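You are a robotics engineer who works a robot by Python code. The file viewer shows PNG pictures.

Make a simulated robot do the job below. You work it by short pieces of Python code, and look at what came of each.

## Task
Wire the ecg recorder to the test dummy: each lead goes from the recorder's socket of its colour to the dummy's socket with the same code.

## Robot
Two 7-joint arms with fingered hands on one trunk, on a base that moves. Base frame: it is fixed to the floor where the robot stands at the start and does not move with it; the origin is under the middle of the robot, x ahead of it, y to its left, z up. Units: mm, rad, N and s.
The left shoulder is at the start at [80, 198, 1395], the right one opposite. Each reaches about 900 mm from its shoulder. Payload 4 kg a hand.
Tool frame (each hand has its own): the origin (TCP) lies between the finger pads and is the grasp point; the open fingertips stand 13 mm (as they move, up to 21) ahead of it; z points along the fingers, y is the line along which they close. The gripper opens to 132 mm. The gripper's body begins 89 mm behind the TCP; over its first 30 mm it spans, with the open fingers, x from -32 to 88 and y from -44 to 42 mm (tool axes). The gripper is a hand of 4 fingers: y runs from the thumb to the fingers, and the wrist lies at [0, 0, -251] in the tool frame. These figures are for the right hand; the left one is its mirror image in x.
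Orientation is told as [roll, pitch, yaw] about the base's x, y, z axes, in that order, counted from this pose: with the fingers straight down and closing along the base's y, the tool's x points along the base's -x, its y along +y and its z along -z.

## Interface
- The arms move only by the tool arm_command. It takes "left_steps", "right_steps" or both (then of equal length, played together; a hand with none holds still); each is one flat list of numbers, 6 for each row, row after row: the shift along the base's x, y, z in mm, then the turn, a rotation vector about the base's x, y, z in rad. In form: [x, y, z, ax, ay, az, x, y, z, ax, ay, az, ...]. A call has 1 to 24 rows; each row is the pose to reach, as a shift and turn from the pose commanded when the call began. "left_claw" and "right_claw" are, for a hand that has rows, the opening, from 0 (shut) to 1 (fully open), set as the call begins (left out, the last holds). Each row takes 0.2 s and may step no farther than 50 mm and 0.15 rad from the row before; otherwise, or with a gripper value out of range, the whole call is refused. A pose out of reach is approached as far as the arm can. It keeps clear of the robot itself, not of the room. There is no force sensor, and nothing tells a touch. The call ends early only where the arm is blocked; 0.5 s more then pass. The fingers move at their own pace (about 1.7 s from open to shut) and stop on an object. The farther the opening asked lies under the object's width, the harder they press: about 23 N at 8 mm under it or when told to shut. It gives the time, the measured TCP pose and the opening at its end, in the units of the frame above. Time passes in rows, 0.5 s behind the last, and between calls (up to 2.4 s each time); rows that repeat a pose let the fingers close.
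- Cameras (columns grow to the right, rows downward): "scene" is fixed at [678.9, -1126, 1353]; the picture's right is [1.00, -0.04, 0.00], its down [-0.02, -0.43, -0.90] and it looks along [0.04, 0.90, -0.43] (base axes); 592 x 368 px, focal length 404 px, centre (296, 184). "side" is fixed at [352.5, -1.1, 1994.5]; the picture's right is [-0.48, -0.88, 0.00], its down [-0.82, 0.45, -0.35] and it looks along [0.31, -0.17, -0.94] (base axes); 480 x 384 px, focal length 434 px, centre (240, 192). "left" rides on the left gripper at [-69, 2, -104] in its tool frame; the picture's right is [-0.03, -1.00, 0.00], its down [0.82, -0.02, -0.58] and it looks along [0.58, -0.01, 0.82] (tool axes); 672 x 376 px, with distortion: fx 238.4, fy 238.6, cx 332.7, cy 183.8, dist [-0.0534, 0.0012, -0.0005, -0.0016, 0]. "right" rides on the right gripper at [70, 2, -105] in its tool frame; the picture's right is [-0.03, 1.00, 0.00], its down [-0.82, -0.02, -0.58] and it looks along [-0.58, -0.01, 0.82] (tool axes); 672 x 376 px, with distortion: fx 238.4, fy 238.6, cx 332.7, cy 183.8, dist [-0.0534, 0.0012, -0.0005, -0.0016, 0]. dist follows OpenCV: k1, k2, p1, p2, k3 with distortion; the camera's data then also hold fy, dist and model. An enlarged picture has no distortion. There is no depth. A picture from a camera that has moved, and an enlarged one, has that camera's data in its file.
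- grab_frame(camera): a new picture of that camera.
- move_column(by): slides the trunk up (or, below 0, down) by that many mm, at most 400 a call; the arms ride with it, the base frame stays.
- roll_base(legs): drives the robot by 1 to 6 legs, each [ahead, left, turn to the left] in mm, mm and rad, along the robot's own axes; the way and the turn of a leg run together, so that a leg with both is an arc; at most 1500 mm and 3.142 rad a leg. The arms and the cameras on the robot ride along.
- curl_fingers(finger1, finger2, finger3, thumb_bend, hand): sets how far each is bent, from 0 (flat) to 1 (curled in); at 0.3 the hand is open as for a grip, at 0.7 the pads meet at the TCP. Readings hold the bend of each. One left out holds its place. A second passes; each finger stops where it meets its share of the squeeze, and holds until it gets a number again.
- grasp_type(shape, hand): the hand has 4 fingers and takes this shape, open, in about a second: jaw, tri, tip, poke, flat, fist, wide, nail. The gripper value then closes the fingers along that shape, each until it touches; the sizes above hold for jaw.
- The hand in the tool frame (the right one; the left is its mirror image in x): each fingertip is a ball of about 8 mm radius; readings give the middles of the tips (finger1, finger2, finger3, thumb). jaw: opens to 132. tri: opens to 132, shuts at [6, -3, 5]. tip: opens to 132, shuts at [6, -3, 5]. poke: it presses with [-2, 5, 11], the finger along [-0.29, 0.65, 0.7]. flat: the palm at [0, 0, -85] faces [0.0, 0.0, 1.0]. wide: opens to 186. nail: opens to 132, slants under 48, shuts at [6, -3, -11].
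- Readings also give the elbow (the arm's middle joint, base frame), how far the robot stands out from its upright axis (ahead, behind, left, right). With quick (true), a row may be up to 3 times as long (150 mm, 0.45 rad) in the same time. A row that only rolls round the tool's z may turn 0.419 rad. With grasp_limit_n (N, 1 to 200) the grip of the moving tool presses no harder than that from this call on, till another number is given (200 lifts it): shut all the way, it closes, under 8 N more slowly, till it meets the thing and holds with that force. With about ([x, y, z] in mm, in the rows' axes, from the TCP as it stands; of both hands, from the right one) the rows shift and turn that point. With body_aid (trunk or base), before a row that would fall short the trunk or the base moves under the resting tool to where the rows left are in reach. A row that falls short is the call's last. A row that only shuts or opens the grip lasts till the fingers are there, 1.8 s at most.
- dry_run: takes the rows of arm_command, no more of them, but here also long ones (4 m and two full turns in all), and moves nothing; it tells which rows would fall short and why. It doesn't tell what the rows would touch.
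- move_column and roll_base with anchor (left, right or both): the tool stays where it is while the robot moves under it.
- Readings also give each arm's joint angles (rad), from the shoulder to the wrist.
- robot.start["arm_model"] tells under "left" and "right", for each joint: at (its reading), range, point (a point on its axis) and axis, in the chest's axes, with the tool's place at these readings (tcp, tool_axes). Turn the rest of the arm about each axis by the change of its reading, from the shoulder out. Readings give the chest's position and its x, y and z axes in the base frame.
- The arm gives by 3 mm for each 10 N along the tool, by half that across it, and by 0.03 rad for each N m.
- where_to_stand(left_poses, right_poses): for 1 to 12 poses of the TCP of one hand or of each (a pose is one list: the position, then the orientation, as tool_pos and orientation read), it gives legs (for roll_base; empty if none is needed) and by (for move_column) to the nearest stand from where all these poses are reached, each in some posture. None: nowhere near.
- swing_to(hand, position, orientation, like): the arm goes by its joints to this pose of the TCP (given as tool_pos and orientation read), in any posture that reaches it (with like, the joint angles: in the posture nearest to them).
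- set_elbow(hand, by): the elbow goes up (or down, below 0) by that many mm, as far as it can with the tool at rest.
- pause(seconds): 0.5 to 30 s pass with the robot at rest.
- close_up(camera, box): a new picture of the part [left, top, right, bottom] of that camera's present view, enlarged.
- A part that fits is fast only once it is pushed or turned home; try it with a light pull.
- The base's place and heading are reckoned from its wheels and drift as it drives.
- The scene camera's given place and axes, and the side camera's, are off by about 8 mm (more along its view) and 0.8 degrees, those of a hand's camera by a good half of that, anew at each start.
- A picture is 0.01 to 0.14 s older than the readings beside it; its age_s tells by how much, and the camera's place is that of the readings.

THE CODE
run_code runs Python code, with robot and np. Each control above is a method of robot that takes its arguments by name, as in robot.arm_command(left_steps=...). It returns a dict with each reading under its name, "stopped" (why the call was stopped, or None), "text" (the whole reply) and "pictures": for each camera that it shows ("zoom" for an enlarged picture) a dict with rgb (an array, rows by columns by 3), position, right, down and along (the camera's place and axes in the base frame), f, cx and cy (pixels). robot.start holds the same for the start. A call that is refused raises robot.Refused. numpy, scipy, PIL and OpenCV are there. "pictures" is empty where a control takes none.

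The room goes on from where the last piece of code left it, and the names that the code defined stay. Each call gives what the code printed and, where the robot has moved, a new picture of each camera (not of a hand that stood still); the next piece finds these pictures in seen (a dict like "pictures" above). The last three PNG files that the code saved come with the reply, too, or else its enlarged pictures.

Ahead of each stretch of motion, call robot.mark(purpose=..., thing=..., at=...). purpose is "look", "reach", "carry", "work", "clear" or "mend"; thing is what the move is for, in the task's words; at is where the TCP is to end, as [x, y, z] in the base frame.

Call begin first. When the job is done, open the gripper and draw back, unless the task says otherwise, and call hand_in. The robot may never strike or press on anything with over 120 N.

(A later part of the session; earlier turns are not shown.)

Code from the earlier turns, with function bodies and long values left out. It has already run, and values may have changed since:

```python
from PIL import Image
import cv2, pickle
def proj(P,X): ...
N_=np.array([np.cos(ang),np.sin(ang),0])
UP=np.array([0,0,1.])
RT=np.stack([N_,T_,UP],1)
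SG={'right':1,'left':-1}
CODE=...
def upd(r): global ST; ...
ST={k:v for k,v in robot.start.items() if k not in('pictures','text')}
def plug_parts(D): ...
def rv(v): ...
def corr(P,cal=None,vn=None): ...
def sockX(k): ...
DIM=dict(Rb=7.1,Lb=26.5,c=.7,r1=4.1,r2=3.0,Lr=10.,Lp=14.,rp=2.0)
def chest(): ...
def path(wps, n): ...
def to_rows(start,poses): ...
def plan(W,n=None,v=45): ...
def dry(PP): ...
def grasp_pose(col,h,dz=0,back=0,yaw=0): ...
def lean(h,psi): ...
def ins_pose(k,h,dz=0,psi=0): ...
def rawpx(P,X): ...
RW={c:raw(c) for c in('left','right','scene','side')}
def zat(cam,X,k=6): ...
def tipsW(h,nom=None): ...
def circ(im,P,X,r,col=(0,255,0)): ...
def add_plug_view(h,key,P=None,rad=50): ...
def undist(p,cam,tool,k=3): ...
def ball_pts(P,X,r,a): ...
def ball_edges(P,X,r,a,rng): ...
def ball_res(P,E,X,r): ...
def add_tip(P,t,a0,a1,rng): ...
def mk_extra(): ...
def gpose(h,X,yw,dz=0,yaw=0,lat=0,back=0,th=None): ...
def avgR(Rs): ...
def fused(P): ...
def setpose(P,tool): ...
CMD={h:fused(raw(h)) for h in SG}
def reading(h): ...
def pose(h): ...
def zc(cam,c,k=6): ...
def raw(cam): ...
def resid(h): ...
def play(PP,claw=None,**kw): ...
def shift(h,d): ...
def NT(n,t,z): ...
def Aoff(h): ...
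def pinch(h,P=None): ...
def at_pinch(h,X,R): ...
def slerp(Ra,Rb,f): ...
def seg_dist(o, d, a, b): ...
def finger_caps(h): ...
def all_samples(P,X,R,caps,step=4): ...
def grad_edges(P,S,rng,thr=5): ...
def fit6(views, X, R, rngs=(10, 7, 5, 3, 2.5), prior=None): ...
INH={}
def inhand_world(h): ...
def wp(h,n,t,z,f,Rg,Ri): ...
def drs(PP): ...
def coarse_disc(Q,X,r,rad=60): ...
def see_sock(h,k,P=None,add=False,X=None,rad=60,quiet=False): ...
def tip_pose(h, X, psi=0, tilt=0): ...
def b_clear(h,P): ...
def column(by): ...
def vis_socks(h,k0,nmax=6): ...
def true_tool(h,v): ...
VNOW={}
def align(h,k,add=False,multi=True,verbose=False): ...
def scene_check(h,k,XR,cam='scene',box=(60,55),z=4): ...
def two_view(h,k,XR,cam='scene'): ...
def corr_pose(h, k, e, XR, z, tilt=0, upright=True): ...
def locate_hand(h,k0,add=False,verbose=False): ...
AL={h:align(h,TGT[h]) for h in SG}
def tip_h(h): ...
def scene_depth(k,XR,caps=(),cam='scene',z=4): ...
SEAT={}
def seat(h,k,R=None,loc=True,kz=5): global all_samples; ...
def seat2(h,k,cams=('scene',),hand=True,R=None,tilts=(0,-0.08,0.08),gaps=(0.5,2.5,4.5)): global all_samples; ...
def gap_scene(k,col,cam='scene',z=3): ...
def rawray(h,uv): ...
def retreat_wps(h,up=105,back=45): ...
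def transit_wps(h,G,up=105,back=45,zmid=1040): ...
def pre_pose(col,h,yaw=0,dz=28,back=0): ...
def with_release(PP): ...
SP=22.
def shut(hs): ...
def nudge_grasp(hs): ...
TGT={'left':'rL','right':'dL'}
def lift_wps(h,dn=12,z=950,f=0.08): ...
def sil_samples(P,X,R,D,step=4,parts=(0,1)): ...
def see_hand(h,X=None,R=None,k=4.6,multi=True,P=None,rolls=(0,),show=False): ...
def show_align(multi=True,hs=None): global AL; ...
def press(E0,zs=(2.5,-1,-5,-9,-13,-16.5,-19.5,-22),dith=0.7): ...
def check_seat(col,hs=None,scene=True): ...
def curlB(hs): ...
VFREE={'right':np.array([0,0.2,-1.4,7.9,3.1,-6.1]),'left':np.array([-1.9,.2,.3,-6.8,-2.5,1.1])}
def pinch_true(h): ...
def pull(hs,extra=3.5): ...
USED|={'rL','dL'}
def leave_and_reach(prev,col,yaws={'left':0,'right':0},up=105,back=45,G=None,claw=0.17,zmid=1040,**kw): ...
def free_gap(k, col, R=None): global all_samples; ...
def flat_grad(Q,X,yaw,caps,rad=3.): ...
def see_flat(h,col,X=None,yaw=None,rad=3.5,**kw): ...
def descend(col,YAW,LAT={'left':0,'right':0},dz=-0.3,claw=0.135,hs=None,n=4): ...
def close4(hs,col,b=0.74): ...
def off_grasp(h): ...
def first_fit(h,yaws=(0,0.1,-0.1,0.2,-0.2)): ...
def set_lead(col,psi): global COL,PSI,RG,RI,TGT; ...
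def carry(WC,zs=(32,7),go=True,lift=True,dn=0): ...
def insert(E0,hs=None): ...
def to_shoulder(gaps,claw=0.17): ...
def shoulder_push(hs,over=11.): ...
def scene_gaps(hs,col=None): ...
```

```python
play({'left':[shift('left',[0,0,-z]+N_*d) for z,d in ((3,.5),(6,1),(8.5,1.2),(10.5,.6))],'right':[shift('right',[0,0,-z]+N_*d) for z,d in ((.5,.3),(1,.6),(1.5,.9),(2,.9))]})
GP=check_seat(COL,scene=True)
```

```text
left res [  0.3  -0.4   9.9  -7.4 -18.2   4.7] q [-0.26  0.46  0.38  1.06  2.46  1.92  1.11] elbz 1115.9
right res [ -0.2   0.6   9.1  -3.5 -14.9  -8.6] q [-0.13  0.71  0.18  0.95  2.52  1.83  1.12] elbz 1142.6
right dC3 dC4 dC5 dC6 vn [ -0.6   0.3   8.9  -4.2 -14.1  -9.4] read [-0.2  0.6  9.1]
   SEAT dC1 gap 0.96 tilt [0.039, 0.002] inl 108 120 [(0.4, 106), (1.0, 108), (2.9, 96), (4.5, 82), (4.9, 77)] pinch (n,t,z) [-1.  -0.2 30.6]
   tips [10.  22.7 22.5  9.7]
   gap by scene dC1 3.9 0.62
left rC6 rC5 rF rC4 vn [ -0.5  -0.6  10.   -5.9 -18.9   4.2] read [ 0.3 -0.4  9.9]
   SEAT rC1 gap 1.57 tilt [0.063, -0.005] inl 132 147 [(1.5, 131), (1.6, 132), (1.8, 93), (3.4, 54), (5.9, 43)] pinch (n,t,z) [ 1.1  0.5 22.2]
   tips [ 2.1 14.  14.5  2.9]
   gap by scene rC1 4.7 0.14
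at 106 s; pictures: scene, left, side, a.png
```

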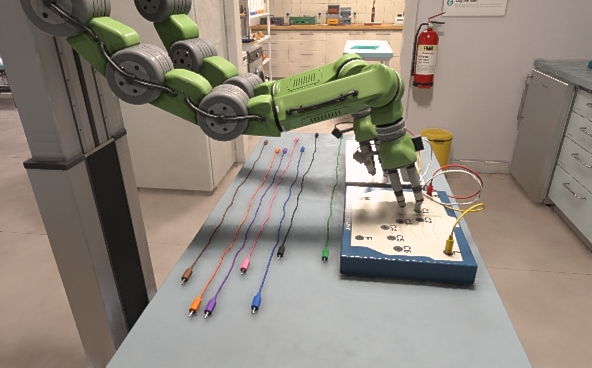

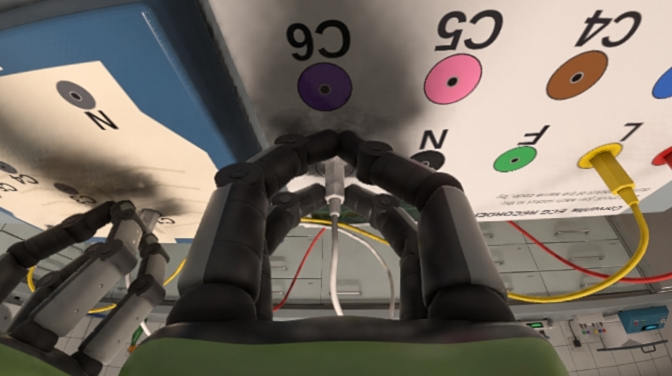

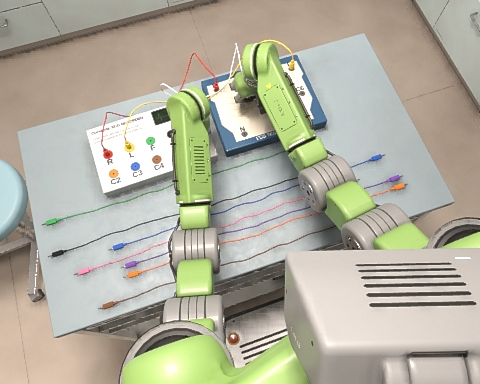

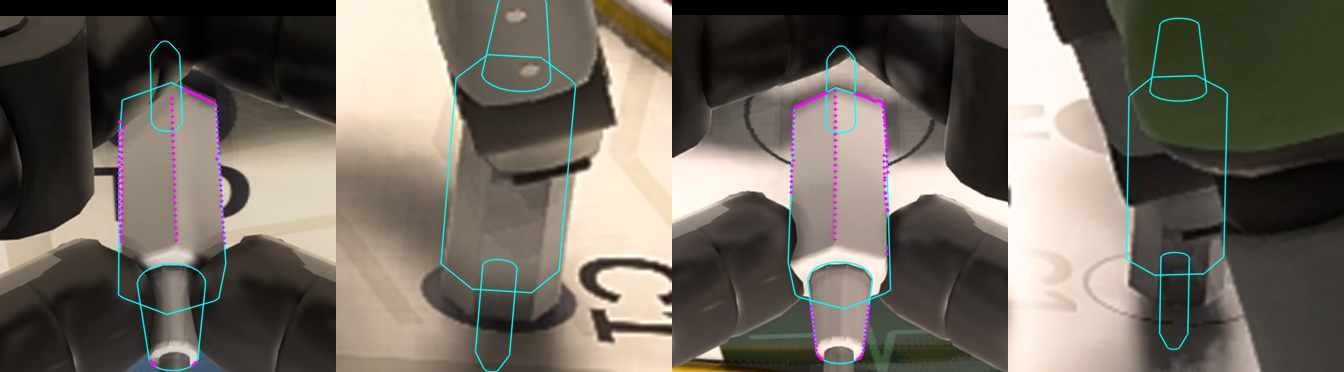

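```python
def flush_view(k,cam='scene',z=5,box=(34,37),both=True):
    RW[cam]=raw(cam); S=sockX(k); P=zat(cam,S+[0,0,12]); Q=corr(P); R=SEAT[k][1]; R=rv(np.cross(R[:,0],-UP))@R
    c=proj(Q,S+[0,0,5]); x0,y0=int(c[0]-box[0]),int(c[1]-box[1])
    im=cv2.resize(cv2.warpAffine(P['rgb'],np.array([[1,0,-x0],[0,1,-y0]],float),(2*box[0],2*box[1])),None,fx=z,fy=z,interpolation=cv2.INTER_CUBIC); im=np.ascontiguousarray(im)
    V=S+plug_parts(DIM)[0][:6]@R.T; vis=np.argsort(np.linalg.norm(V-Q['position'],axis=1))[:4]
    for v in V[vis]: cv2.drawMarker(im,tuple(np.round((proj(Q,v)-[x0,y0])*z-0.5).astype(int)),(0,255,255) ,cv2.MARKER_CROSS,9,1)
    return im
Image.fromarray(np.hstack([flush_view(k) for k in('dC1','rC1','dL')])).save('a.png')
```

```text
at 106 s; pictures: a.png
```

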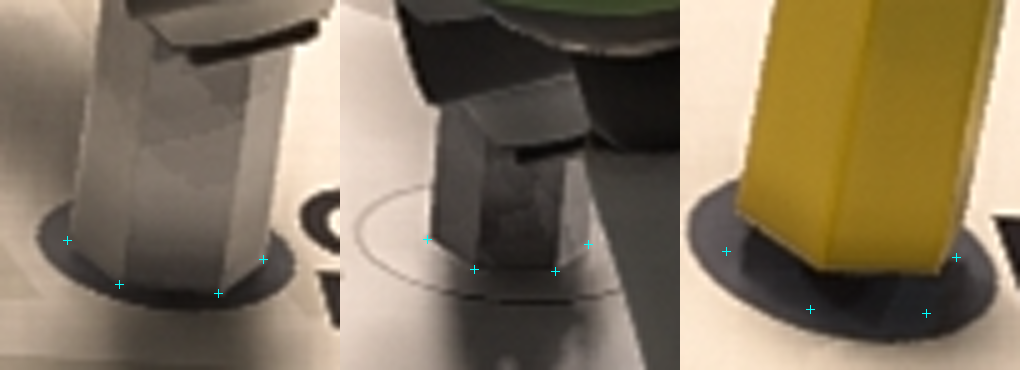

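```python
pull(SG,2.5); Image.fromarray(np.hstack([flush_view(k) for k in('dC1','rC1')])).save('a.png')
```

```text
right res [  0.9   0.4  -0.4  -0.2  -0.3 -10.4] q [-0.13  0.71  0.2   0.95  2.5   1.87  1.1 ] elbz 1148.4
left res [-0.5  0.1 -0.8  0.1  1.8  3. ] q [-0.26  0.46  0.4   1.06  2.44  1.97  1.09] elbz 1116.1
right dC3 dC4 dC5 dC6 vn [ -0.1  -0.   -0.9  -1.6   2.3 -10.5] read [ 0.9  0.4 -0.4]
   arm held back by 0.9 pinch z 30.6
left rC6 rC5 rF rC4 vn [-0.8 -0.3 -0.6 -0.2 -0.8  3.9] read [-0.5  0.1 -0.8]
   arm held back by 1.1 pinch z 22.5
at 107 s; pictures: scene, side, a.png
```

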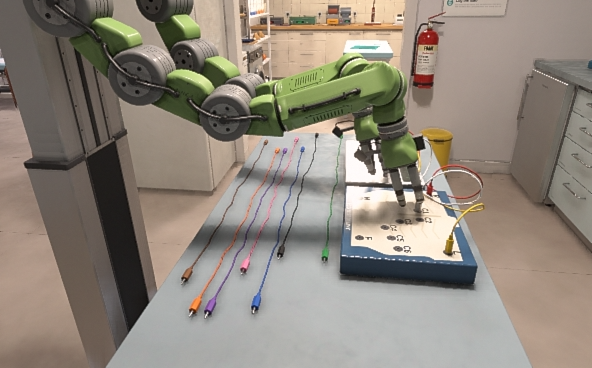

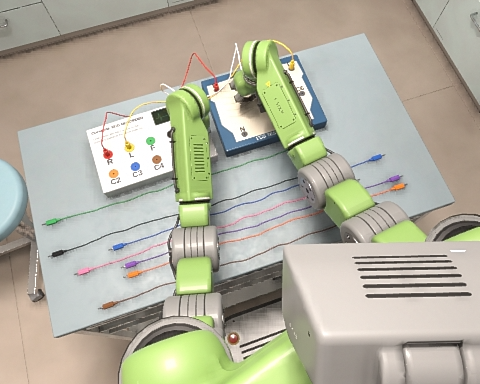

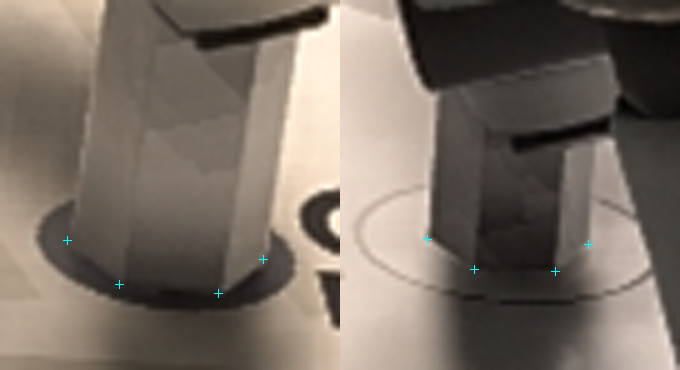

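```python
USED|={'rC1','dC1'}
def release(hs,claw=0.17):
    robot.mark(purpose='clear',thing=COL+' lead',at=(CMD[list(hs)[0]][0]).round().tolist())
    PP={}
    for h in hs:
        d=max(VFREE[h][2]-VNOW[h][2],0)+0.5; PP[h]=[shift(h,[0,0,-d])]*2
    r=upd(robot.arm_command(**{h+'_steps':to_rows(CMD[h],p) for h,p in PP.items()},**{h+'_claw':claw for h in hs}))
    for h in hs: CMD[h]=PP[h][-1]; print(h,'open',ST[h+'_grip_width'])
release(SG)
COL='yellow'; TGT={'left':'rL','right':'dL'}; PSI={'left':0,'right':0}; GAP={'left':1.2,'right':3.0}; W={}
for h in SG:
    p,R=ins_pose(TGT[h],h,GAP[h]+34.5-SP); a=shift(h,[0,0,18]-N_*10); b=(np.r_[(CMD[h][0]-N_*50)[:2],p[2]+25],CMD[h][1])
    W[h]=[a,b,(p-N_*55+[0,0,22],R),(p-N_*15+[0,0,5],R),(p+N_*0.6,R)]
PP=plan(W,v=35); d=drs(PP); print(d)
if 'every row' in d[0]:
    robot.mark(purpose='mend',thing='yellow lead',at=W['right'][-1][0].round().tolist()); play(PP)
    GP=check_seat(COL,scene=False)
    for h in SG: VFREE[h]=VNOW[h].copy()
    Image.fromarray(np.hstack([flush_view(k) for k in('dC1','rC1')])).save('b.png')
```

```text
right open 21.9
left open 22.3
['every row is in reach']
right res [ 0.8  0.9 -0.6  1.6  3.2 -6.8] q [0.14 0.92 0.09 0.73 2.66 1.71 0.92] elbz 1187.9
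left res [ 0.6  0.  -0.9 -1.9 -2.6  6.3] q [0.07 0.36 0.48 1.15 2.47 2.06 0.83] elbz 1108.3
right dL dC2 dC3 vn [ 0.2  0.4 -1.   2.   2.8 -6.9] read [ 0.8  0.9 -0.6]
   SEAT dL gap 3.47 tilt [-0.003, -0.002] inl 168 192 [(2.8, 102), (3.5, 168), (3.5, 167), (3.5, 167), (3.4, 146)] pinch (n,t,z) [ 1.2  0.3 36.2]
   tips [16.5 28.  28.4 16.8]
left rL rC3 rC2 rC4 rN rC5 vn [-0.3 -0.9 -0.7 -3.7 -3.7  4.4] read [ 0.6  0.  -0.9]
   SEAT rL gap 1.6 tilt [-0.003, 0.002] inl 188 201 [(1.6, 187), (1.6, 188), (2.6, 147), (4.5, 103), (5.8, 92)] pinch (n,t,z) [ 0.5 -0.9 34.8]
   tips [15.5 26.9 26.6 15.7]
at 111 s; pictures: scene, right, left, side, a.png, b.png
```

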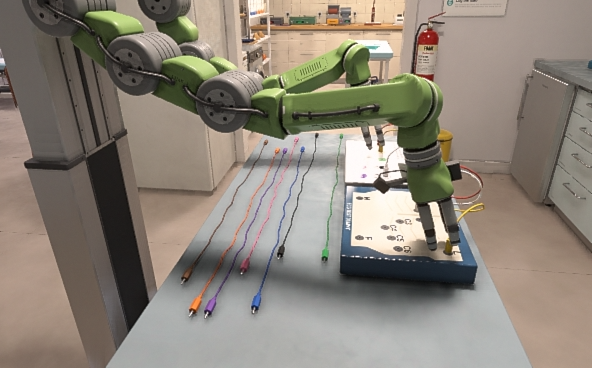

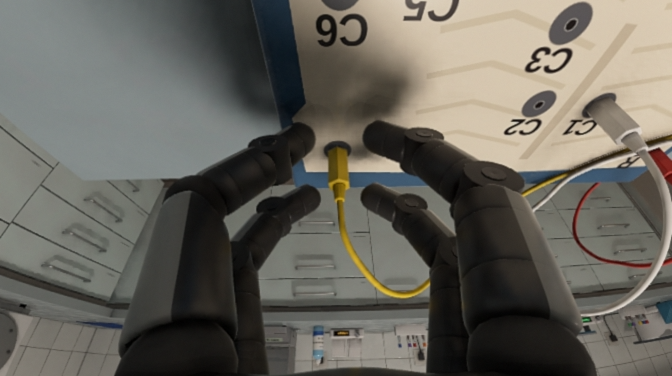

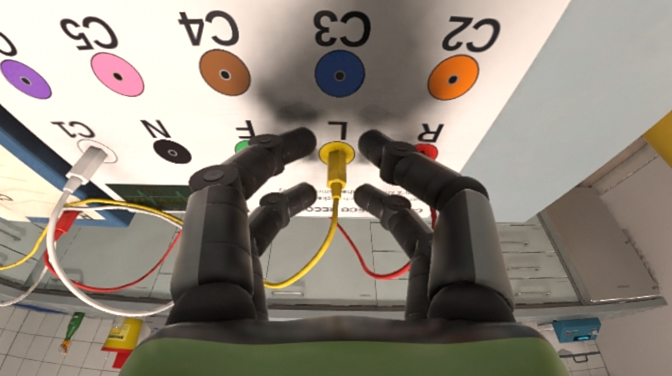

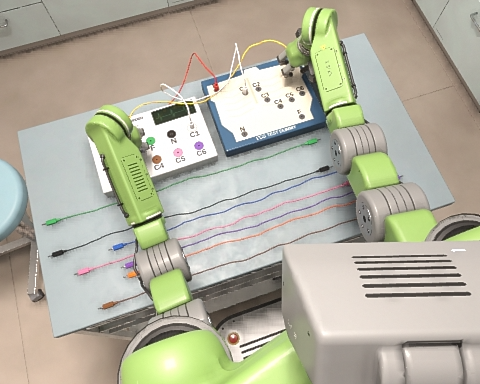

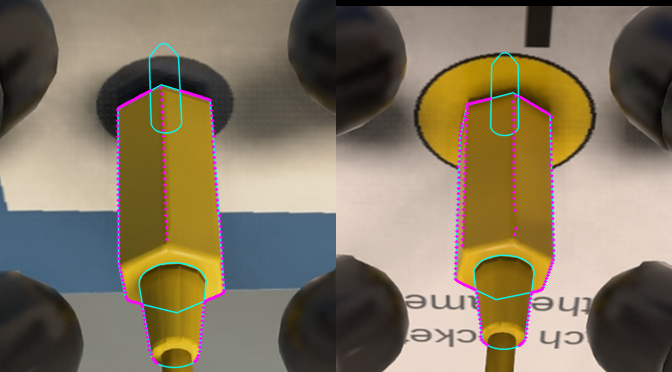

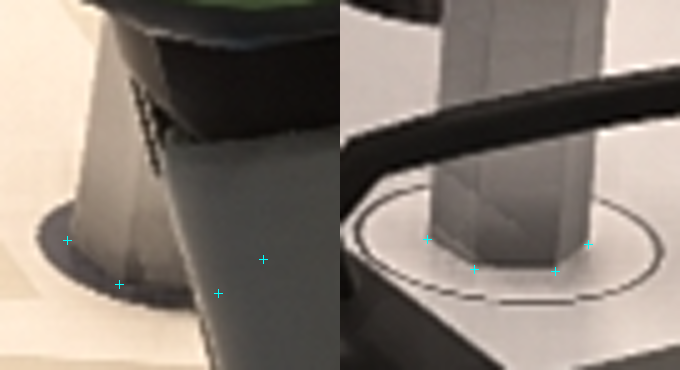

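```python
def shoulder_push(hs,over=10.,gaps=None):
    PP={}
    for h in hs:
        k=TGT[h]; c=pinch_true(h)-sockX(k); Rp=SEAT[k][1]; u=CMD[h][1][:,1]*[1,1,0]; u/=np.linalg.norm(u); w=CMD[h][1][:,0]*SG[h]*[1,1,0]; w/=np.linalg.norm(w)
        g=(SEAT[k][0]-sockX(k))[2]; upz=max(g+33.6-c[2],0); cen=-u*(c@u)+[0,0,upz]; st=w*np.clip((Rp[:,0]@w)*33,-2.5,1); dz=c[2]+upz-33.1+over
        PP[h]=[shift(h,cen),shift(h,cen),shift(h,cen+st*0.5-[0,0,dz*0.3]),shift(h,cen+st-[0,0,dz*0.6]),shift(h,cen+st+0.8*w-[0,0,dz*0.85]),shift(h,cen+st+0.4*w-[0,0,dz])]
    t0=ST['time_s']; play(PP,claw={h:0 for h in hs}); out={}; print('took',round(ST['time_s']-t0,1))
    for h in hs:
        VNOW[h]=locate_hand(h,TGT[h]); c=pinch_true(h)-sockX(TGT[h]); out[h]=c[2]; print('   pinch',(c@RT).round(1),'load mm',(VNOW[h][2]-VFREE[h][2]).round(1),'A',ST[h+'_fingertips'][1:3])
    Image.fromarray(np.hstack([flush_view(TGT[h]) for h in hs])).save('a.png')
    return out
shoulder_push(SG,9)
```

```text
right res [  1.2  -1.    8.7  -1.8 -12.5  -6.3] q [0.14 0.92 0.07 0.72 2.68 1.66 0.93] elbz 1188.9
left res [  1.1   0.4   7.1  -2.2 -17.5   3.9] q [0.07 0.36 0.46 1.15 2.49 2.02 0.84] elbz 1106.5
took 2.1
right dC2 dC3 vn [ -0.2  -0.2   8.   -2.4 -11.8  -6.2] read [ 1.2 -1.   8.7]
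   pinch [-0.1 -0.7 33.3] load mm 8.9 A [[-18.0, 8.8, 5.1], [-18.6, -7.5, 4.6]]
left rC3 rC2 rC4 rN vn [  0.3  -0.3   7.7  -4.3 -17.8   2.8] read [1.1 0.4 7.1]
   pinch [ 0.4  0.7 32.8] load mm 8.4 A [[18.6, 9.1, 5.5], [18.2, -8.1, 4.9]]
at 113 s; pictures: scene, right, left, side, a.png
```

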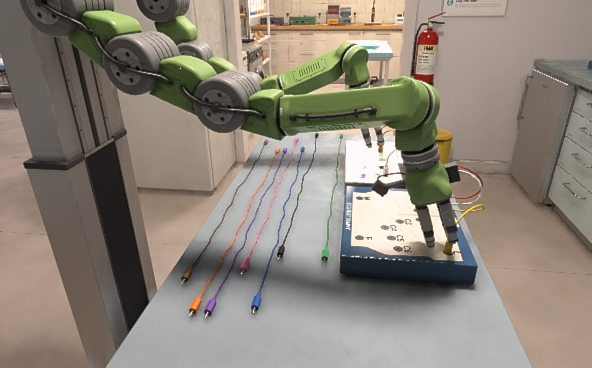

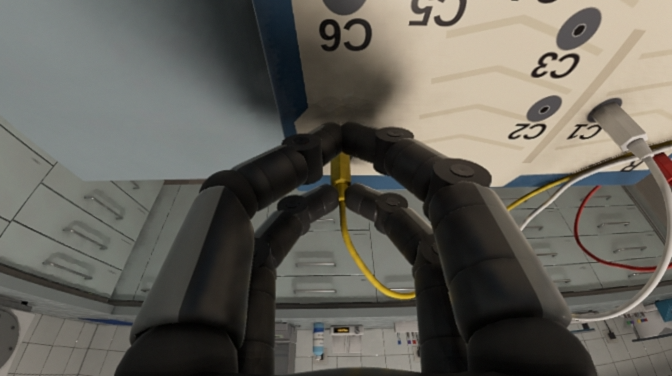

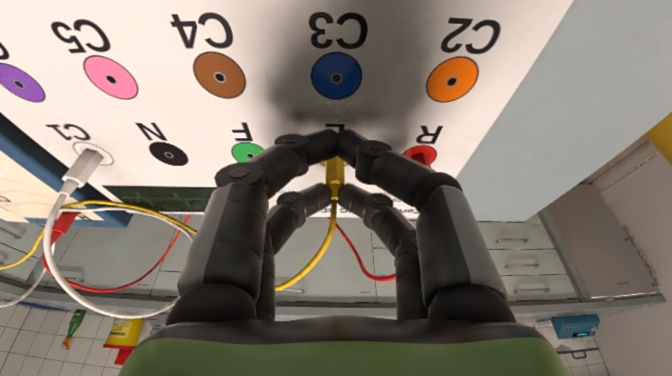

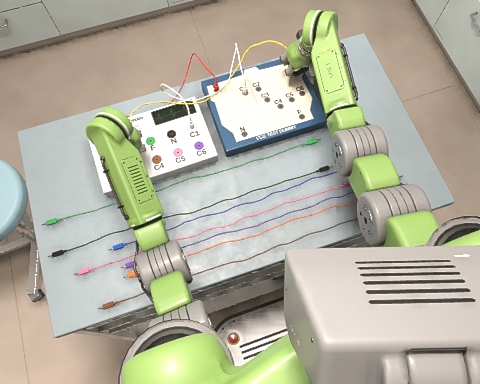

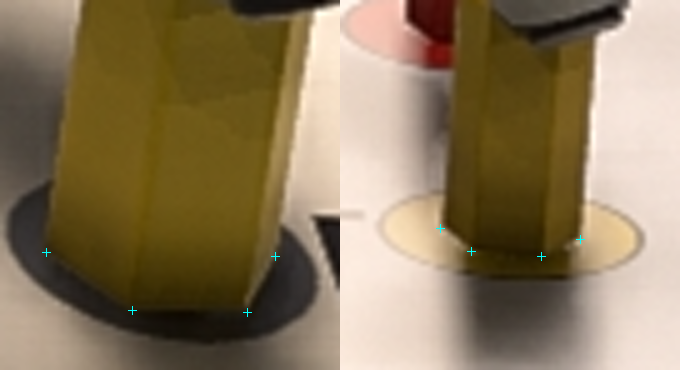

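```python
o=pull(SG,2.5)
if min(o.values())>0.4:
    release(SG)
    def leave_and_reach(prev,col,yaws={'left':0,'right':0},up=105,back=45,G=None,zmid=1040,go=True,**kw):
        G=G or {h:pre_pose(col,h,yaws[h],**kw) for h in SG}
        PP=plan({h:transit_wps(h,G[h],up,back,zmid) for h in G}); d=drs(PP); print(len(next(iter(PP.values()))),d)
        if 'every row' not in d[0] or not go: return False
        robot.mark(purpose='reach',thing=col+' lead',at=G['right' if 'right' in G else 'left'][0].round().tolist()); play(PP); return True
    YAW={'left':0,'right':0}
    if leave_and_reach('yellow','black',YAW,up=80,back=55,zmid=1030):
        Image.fromarray(np.hstack([flush_view(k,z=4) for k in('dL','rL','dC1','rC1')])).save('b.png')
        SEE={h:see_flat(h,'black',rad=4.5) for h in SG}; Image.fromarray(np.hstack([SEE[h][2] for h in SG])).save('a.png')
```

```text
right res [ 0.8  0.3 -1.6  1.5  4.8 -6.3] q [0.14 0.92 0.09 0.72 2.66 1.7  0.92] elbz 1188.9
left res [ 1.4  0.2 -2.7 -3.1 -1.2  3.6] q [0.07 0.36 0.48 1.15 2.47 2.06 0.82] elbz 1106.3
right dC2 dC3 vn [ 0.6 -0.3 -2.3  1.1  4.6 -6.7] read [ 0.8  0.3 -1.6]
   arm held back by 1.3 pinch z 34.2
left rC3 rC2 rC4 rN vn [ 0.4 -0.2 -2.7 -3.4 -2.3  3.3] read [ 1.4  0.2 -2.7]
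   arm held back by 2.0 pinch z 33.0
right open 22.3
left open 23.8
21 ['every row is in reach']
right res [-0.5  1.   0.1 -7.  -1.3 -7.2] q [-0.47 -0.18  1.15  0.34  1.07  2.43 -0.53] elbz 1125.0
left res [-1.6  1.6  0.2 -4.5 -1.1 -0.7] q [ 0.11 -0.35  1.05  0.74  1.37  1.65 -0.41] elbz 1091.6
right black d [ 0.5 -1.4  0. ] yaw -0.7 173 206 pinch in plug [-23.4  -0.8  29.8]
left black d [-0.   1.5  0.1] yaw 0.2 152 199 pinch in plug [-23.5   1.5  29.4]
at 121 s; pictures: scene, right, left, side, b.png, a.png
```

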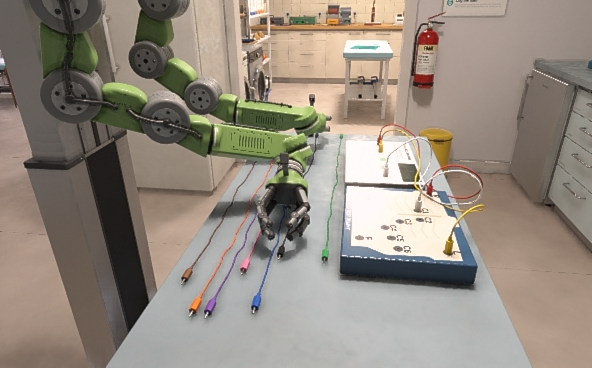

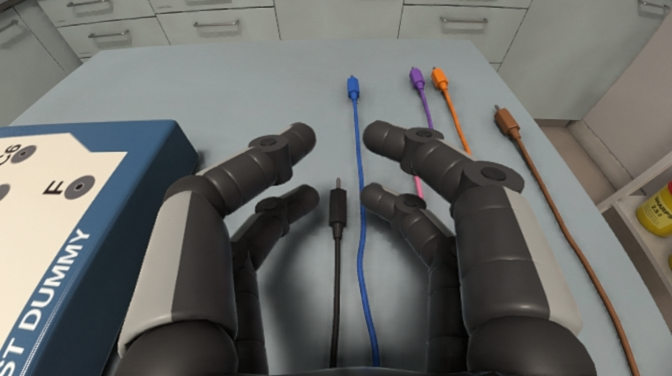

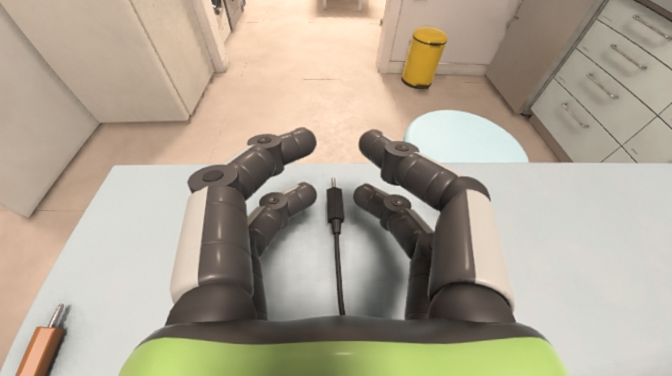

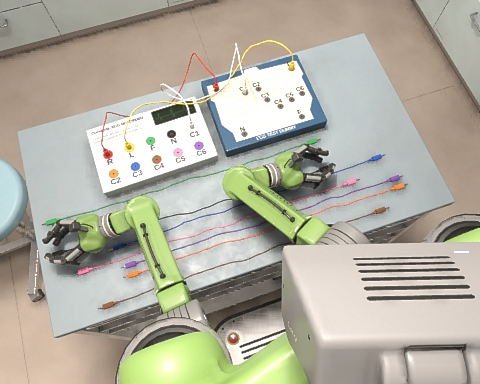

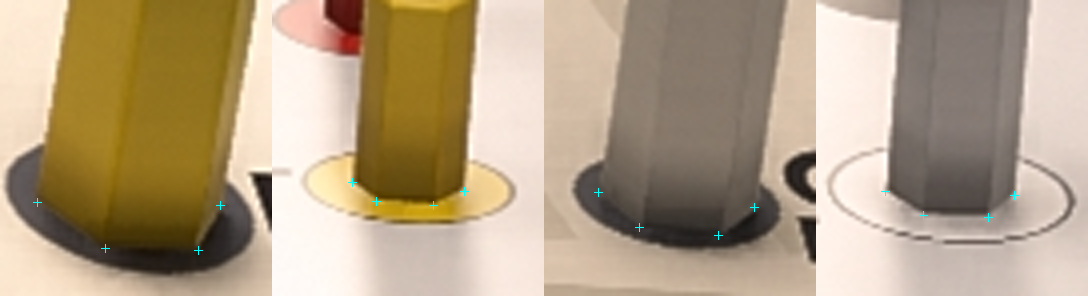

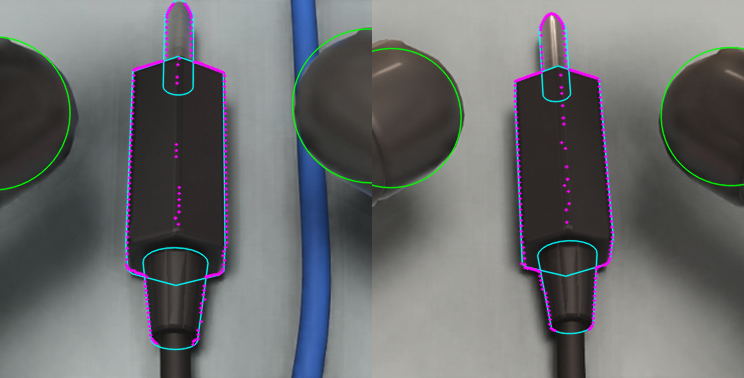

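```python
def shut(hs,lim=14,dz=0):
    r=play({h:[shift(h,[0,0,-dz]),shift(h,[0,0,-dz])] if dz else [CMD[h]] for h in hs},claw={h:0 for h in hs},grasp_limit_n=lim)
    for h in hs: print(h,ST[h+'_fingertips'])
LAT={'left':0,'right':2.0}
def descend(col,YAW,LAT={'left':0,'right':0},dz=-0.3,claw=0.135,hs=None,n=4,back=0):
    hs=hs or list(SG)
    G={h:gpose(h,*SEE[h][:2],dz=dz,yaw=YAW[h],lat=LAT[h],back=back) for h in hs}
    play(plan({h:[G[h]] for h in hs},n=n),claw={h:claw for h in hs})
    for h in hs: SEE[h]=see_flat(h,col,*SEE[h][:2]); print('   off',off_grasp(h))
def grasp_ok(LAT,hs=None): return all(abs(off_grasp(h)[0])<1.6 and abs(off_grasp(h)[1]-LAT[h]*SG[h])<1.6 for h in hs or SG)
descend('black',YAW,LAT)
if grasp_ok(LAT):
    shut(SG); Image.fromarray(np.hstack([first_fit(h) for h in SG])).save('a.png')
else: Image.fromarray(np.hstack([SEE[h][2] for h in SG])).save('a.png')
```

```text
right res [ 0.7  2.1  2.7 -4.1 -4.6 -1.4] q [-0.45 -0.05  0.98  0.31  1.12  2.4  -0.44] elbz 1115.1
left res [ 0.1  0.8  1.  -5.5 -0.3  2.9] q [ 0.1  -0.22  0.94  0.63  1.35  1.7  -0.33] elbz 1091.1
right black d [0.5 0.7 0.2] yaw -0.9 181 239 pinch in plug [-20.7   0.6   2.1]
   off [0.66 1.39 0.67]
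left black d [-0.4 -0.3  0. ] yaw -0.4 164 213 pinch in plug [-20.7  -0.7   1.4]
   off [ 0.35 -0.63 -0.1 ]
right res [-0.3  1.1  1.6 -1.7 -4.  -3.1] q [-0.45 -0.05  0.99  0.31  1.12  2.4  -0.44] elbz 1115.1
left res [ 0.1  0.5  0.7 -5.4 -0.3  2.8] q [ 0.1  -0.21  0.93  0.63  1.35  1.7  -0.33] elbz 1092.6
right [[17.7, 6.5, 6.2], [-18.1, 14.0, 6.0], [-17.5, -8.8, 5.0], [17.7, -3.6, 5.7]]
left [[-18.3, 5.0, 4.0], [18.3, 11.8, 4.9], [18.2, -11.8, 4.8], [-17.7, -5.4, 4.4]]
right inl 141/167 along -20.9 ecc 2.5 theta 72.9 side -0.6 roll 4 tip [-9.92  2.26 39.58]
left inl 111/145 along -20.5 ecc 0.9 theta 72.8 side -0.1 roll -2 tip [ 8.86 -0.18 38.03]
at 124 s; pictures: scene, right, left, side, a.png
```

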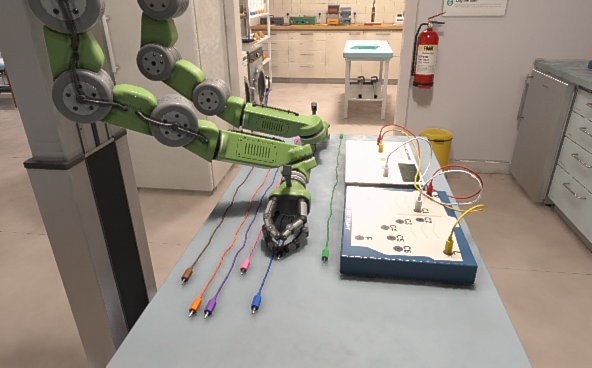

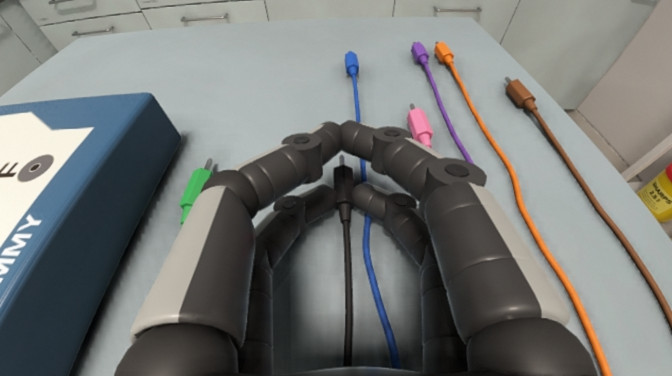

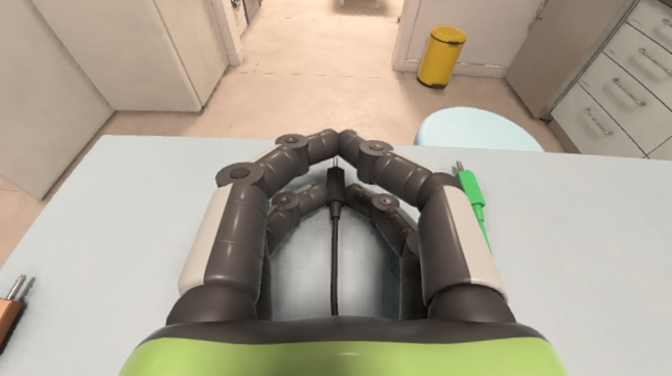

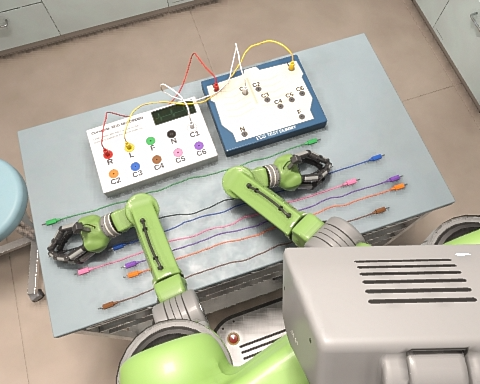

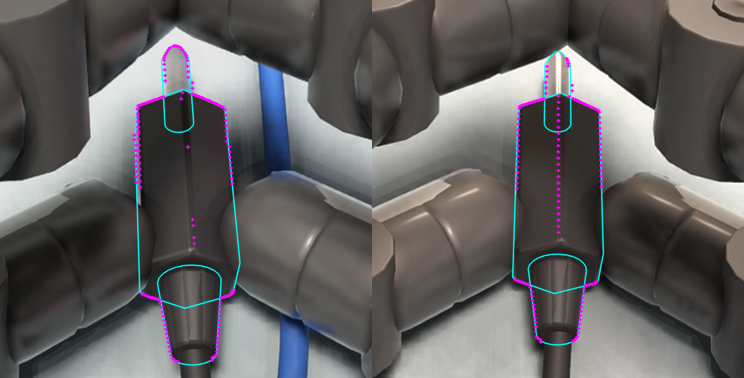

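```python
set_lead('black',{'left':0.0,'right':0.0})
WC={'left':[(860,350,1085,.55),(1005,240,1120,1),(985,70,1110,1),(951,52,1060,1)],'right':[(860,-310,1085,.55),(1020,-270,1120,1),(950,-150,1110,1),(886,-141,1060,1)]}
if carry(WC,dn=0): show_align()
```

```text
29 ['every row is in reach'] max sep 721 start 721
left res [-0.4 -0.2  1.8 -1.5  1.5 -2.6] q [-0.17  0.46  0.35  1.21  2.36  2.12  1.  ] elbz 1108.2
right res [-0.7  0.3 -1.4  6.5  1.1 -3.9] q [-0.25  0.22  0.48  1.41  2.25  2.29  0.96] elbz 1078.7
right rC6 dF vn [-1.6  0.  -1.9  5.7  0.8 -3.4] read [-0.7  0.3 -1.4]
right inl 125/173 along -21.0 ecc 3.9 theta 71.8 side -0.7 roll -1 tip [-10.58   1.6   39.78]
   TIP-SOCK (n,t,z) [-0.99 -0.8   5.06] axis [-0.02, 0.004]
   B clear [1.9 2.2]
left rC5 rC6 rC4 rC3 rC2 vn [-1.8 -0.3  0.2 -0.6  0.1 -1.6] read [-0.4 -0.2  1.8]
left inl 115/143 along -21.1 ecc 1.6 theta 71.7 side -0.5 roll 1 tip [ 8.78 -0.43 38.63]
   TIP-SOCK (n,t,z) [-1.59 -0.4   6.61] axis [-0.019, 0.006]
   B clear [3.1 2.8]
at 132 s; pictures: scene, right, left, side, a.png
```

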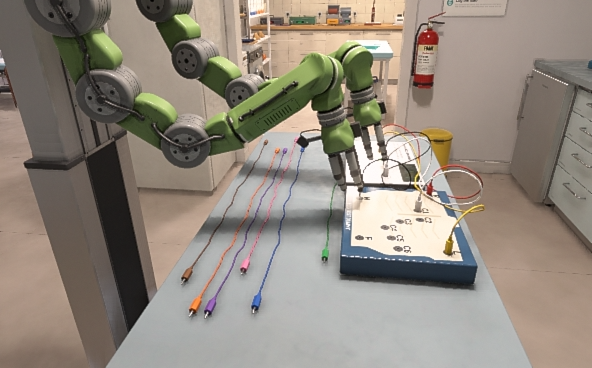

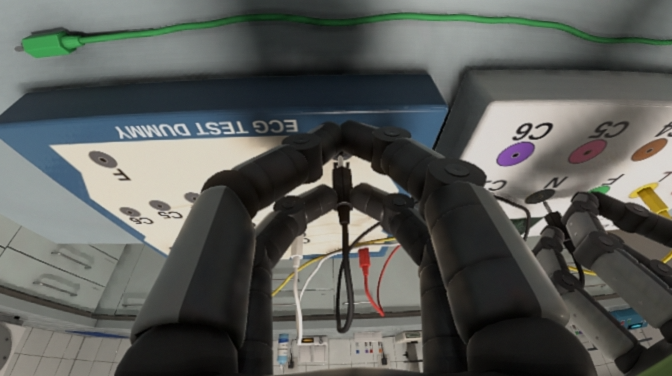

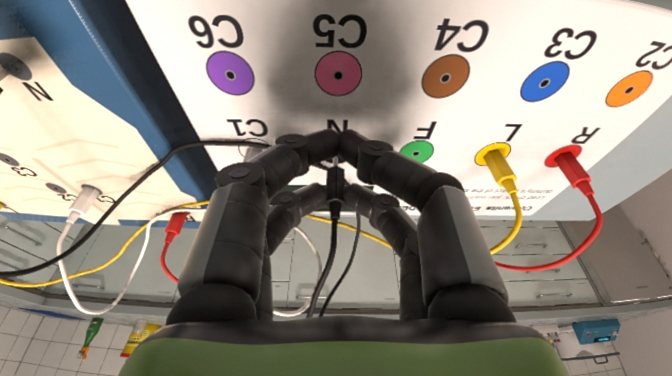

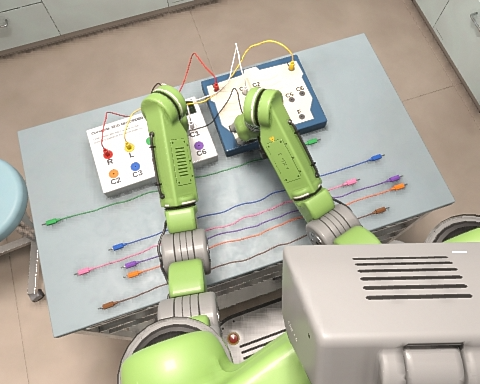

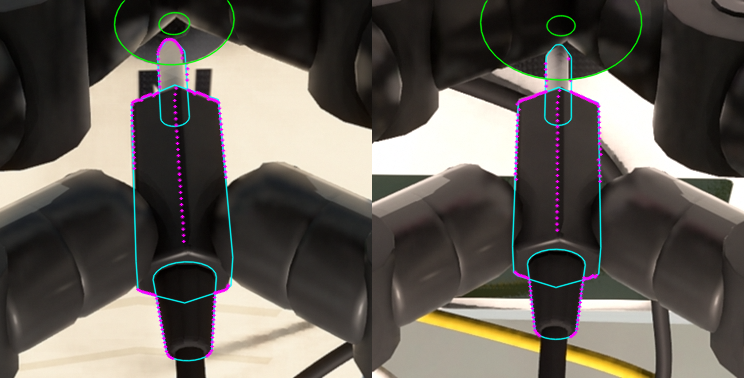

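```python
TV={h:two_view(h,TGT[h],AL[h][1]) for h in SG}
Image.fromarray(np.hstack([TV[h][2] for h in SG])).save('a.png')
RW['right']=raw('right'); Image.fromarray(zat('right',sockX('rN')+[0,0,15],4)['rgb']).save('b.png')
```

```text
2view right 42 TIP-SOCK [-0.42 -0.7   4.63] axis [-0.027, 0.005] disc px [-0.07 -0.09]
   2view left 30 TIP-SOCK [-1.54 -0.32  6.83] axis [-0.002, 0.008] disc px [1.01 0.05]
at 132 s; pictures: a.png, b.png
```

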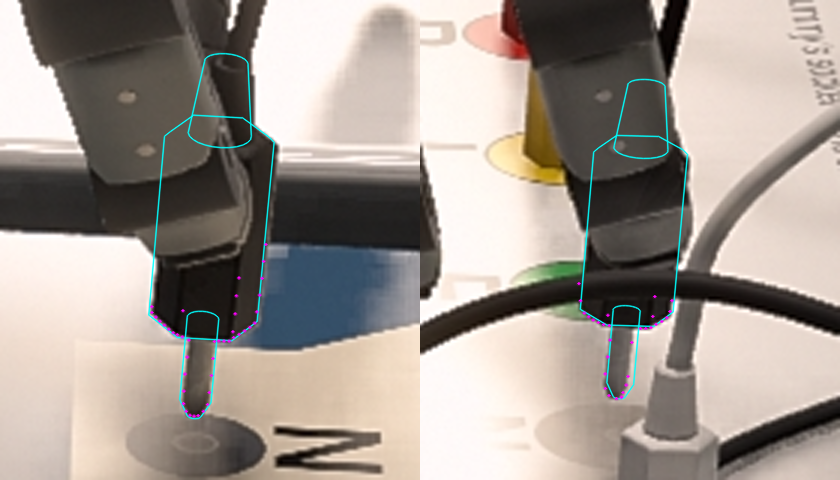

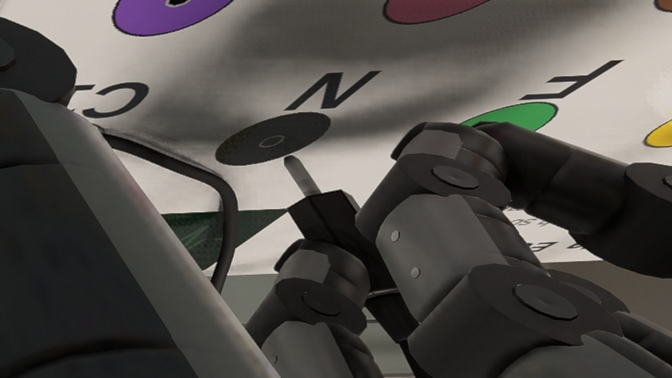

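```python
def insert(E0,hs=None,d=15.):
    hs=hs or list(E0); PP={}
    for h in hs:
        VFREE[h]=VNOW[h].copy(); PP[h]=[corr_pose(h,TGT[h],*E0[h][:2],z) for z in (4,2,-1.5,-5.5,-9.5,-12.5,-d)]
    robot.mark(purpose='work',thing=COL+' lead into sockets '+CODE[COL],at=PP[hs[0]][-1][0].round().tolist())
    al={h:-(np.array(ST[h+'_fingertips'])[[1,2]].mean(0)-INH[h][0])@INH[h][1][:,0] for h in hs}
    play(PP); out={}
    for h in hs:
        VNOW[h]=locate_hand(h,TGT[h]); p,R=true_tool(h,VNOW[h]); X=p+R@INH[h][0]; out[h]=(X-sockX(TGT[h]))[2]+1.2; SEAT[TGT[h]]=(sockX(TGT[h])+[0,0,out[h]],R@INH[h][1])
        print('   gap about',out[h].round(1),'load',(VNOW[h][2]-VFREE[h][2]).round(1),'B',tip_h(h)[[0,3]])
    g=check_seat(COL,hs,scene=False); return {h:(g[h] if abs(g[h]-out[h])<1.5 else out[h]) for h in hs},out,g
GP,g1,g2=insert(TV); print(GP)
if max(g1.values())<7.2 and max(g2.values())<7.5: GP=to_shoulder(GP)
```

```text
right res [ 0.2  1.2  5.1  2.8 -5.2 -5.9] q [-0.26  0.21  0.43  1.44  2.3   2.19  1.03] elbz 1073.1
left res [ -1.    0.5   6.4  -2.2 -10.6  -1. ] q [-0.16  0.46  0.31  1.2   2.42  2.04  1.05] elbz 1104.3
numpy/_core/fromnumeric.py:3860: RuntimeWarning: Mean of empty slice.
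  return _methods._mean(a, axis=axis, dtype=dtype,
numpy/_core/_methods.py:144: RuntimeWarning: invalid value encountered in scalar divide
  ret = ret.dtype.type(ret / rcount)
right dN rC6 dF vn [-0.9  0.6  4.4  2.9 -5.7 -5.1] read [0.2 1.2 5.1]
   gap about 7.1 load 6.3 B [6.5 6.9]
left rC5 rC6 rC4 rC3 vn [ -1.4  -0.3   6.1  -2.1 -12.2  -1. ] read [-1.   0.5  6.4]
   gap about 6.1 load 5.9 B [7.5 7.2]
right dN rC6 dF vn [-0.9  0.6  4.4  3.  -5.5 -5.1] read [0.2 1.2 5.1]
   SEAT dN gap 6.4 tilt [-0.02, -0.018] inl 102 117 [(0.1, 65), (2.5, 59), (3.2, 87), (5.0, 90), (6.4, 102)] pinch (n,t,z) [-4.   0.8 26.9]
   tips [ 6.5 18.8 18.9  6.9]
left rC5 rC6 rC4 rC3 vn [ -1.4  -0.3   6.1  -2.2 -12.   -1. ] read [-1.   0.5  6.4]
   SEAT rN gap 6.13 tilt [-0.182, -0.002] inl 110 137 [(0.4, 79), (2.6, 77), (6.1, 110), (6.2, 95), (6.2, 95)] pinch (n,t,z) [-0.7 -0.1 26. ]
   tips [ 7.5 18.  17.9  7.2]
{'right': np.float64(6.4039875392413705), 'left': np.float64(6.128017832119326)}
right res [-0.3  1.6  1.   1.4  0.4 -2. ] q [-0.27  0.23  0.47  1.41  2.24  2.27  0.98] elbz 1083.6
left res [-0.7  0.8  0.3 -1.3  2.3  7.9] q [-0.17  0.46  0.34  1.21  2.37  2.1   1.02] elbz 1107.2
right dN rC6 dF dC5 vn [-0.8  0.7 -0.1  1.   0.1 -1.6] read [-0.3  1.6  1. ]
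   SEAT dN gap 5.99 tilt [-0.029, 0.003] inl 155 158 [(0.6, 84), (3.8, 102), (7.6, 121), (6.0, 138), (6.0, 155)] pinch (n,t,z) [ 0.5  0.2 42. ]
   tips [22.2 34.1 33.9 23.4]
left rN rC5 rC6 rC4 rC3 rC2 vn [-1.6  0.1  0.7 -1.9  0.   6.5] read [-0.7  0.8  0.3]
   SEAT rN gap 4.87 tilt [-0.077, 0.004] inl 127 155 [(1.5, 90), (4.9, 127), (6.1, 113), (5.8, 112), (5.7, 113)] pinch (n,t,z) [ 0.3  0.6 39.4]
   tips [21.9 31.3 31.6 21.5]
at 135 s; pictures: scene, right, left, side, a.png
```

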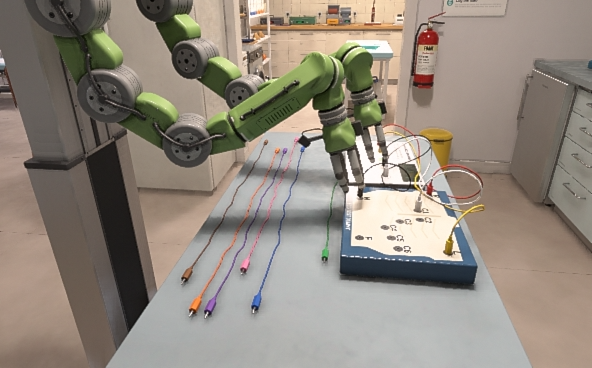

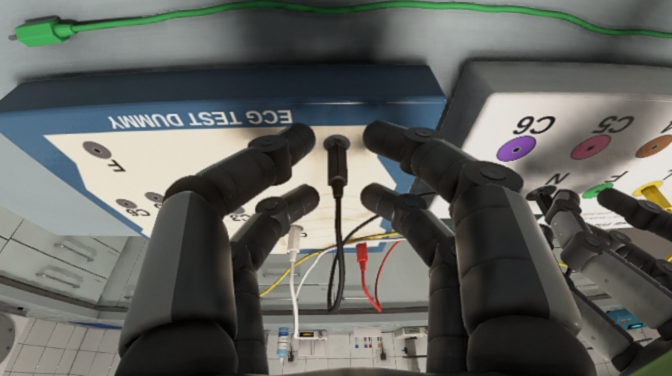

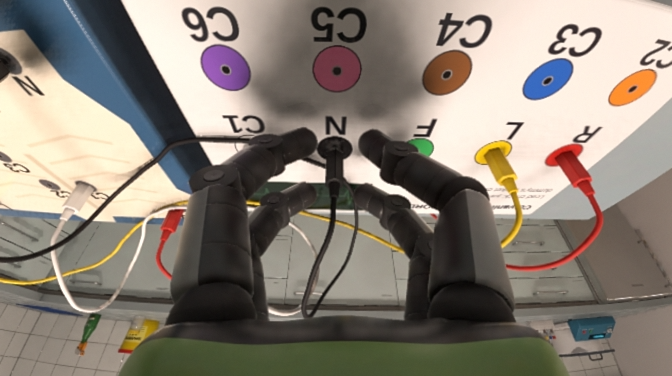

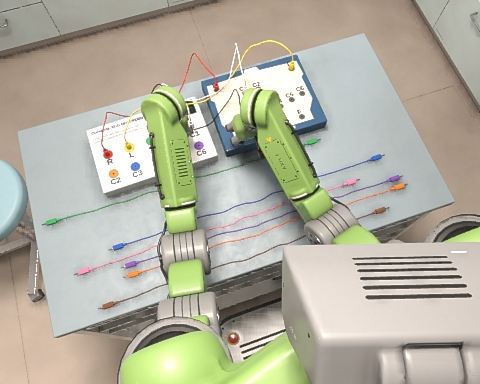

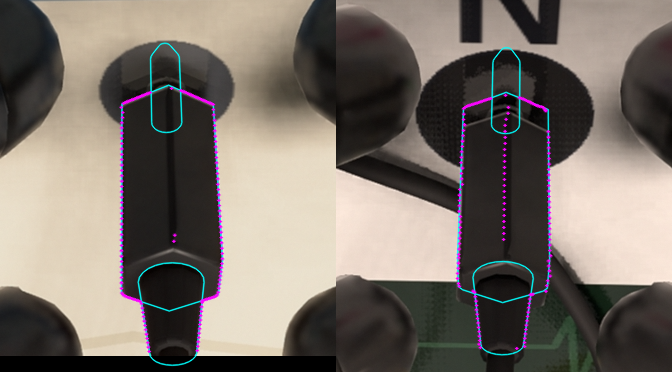

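```python
X,R=SEAT['rN']; R=rv(np.cross(R[:,0],-UP-0.02*N_))@R; SEAT['rN']=(sockX('rN')+[0,0,6.2],R)
_play=play
def play(PP,claw=None,**kw):
    if claw and 0 in claw.values() and 'grasp_limit_n' not in kw: kw['grasp_limit_n']=200
    return _play(PP,claw,**kw)
shoulder_push(SG,10)
```

```text
right res [  1.1  -0.3  12.6  -2.  -20.8  -0.1] q [-0.26  0.22  0.44  1.42  2.28  2.2   1.02] elbz 1075.9
left res [ -0.5   0.8  10.   -2.8 -13.9   7.5] q [-0.17  0.46  0.31  1.21  2.4   2.04  1.06] elbz 1105.9
took 2.3
right rC6 dF vn [ -0.3  -0.2  11.8  -2.4 -20.7  -0.1] read [ 1.1 -0.3 12.6]
   pinch [-0.  -0.7 35.4] load mm 11.9 A [[-18.4, 8.6, 5.4], [-18.7, -8.4, 4.6]]
left rC5 rC6 rC4 rC3 vn [ -1.2  -0.1  10.1  -2.6 -15.1   6.6] read [-0.5  0.8 10. ]
   pinch [-0.6 -0.2 32.8] load mm 9.4 A [[18.0, 8.0, 3.5], [18.3, -9.3, 3.8]]
at 138 s; pictures: scene, right, left, side, a.png
```

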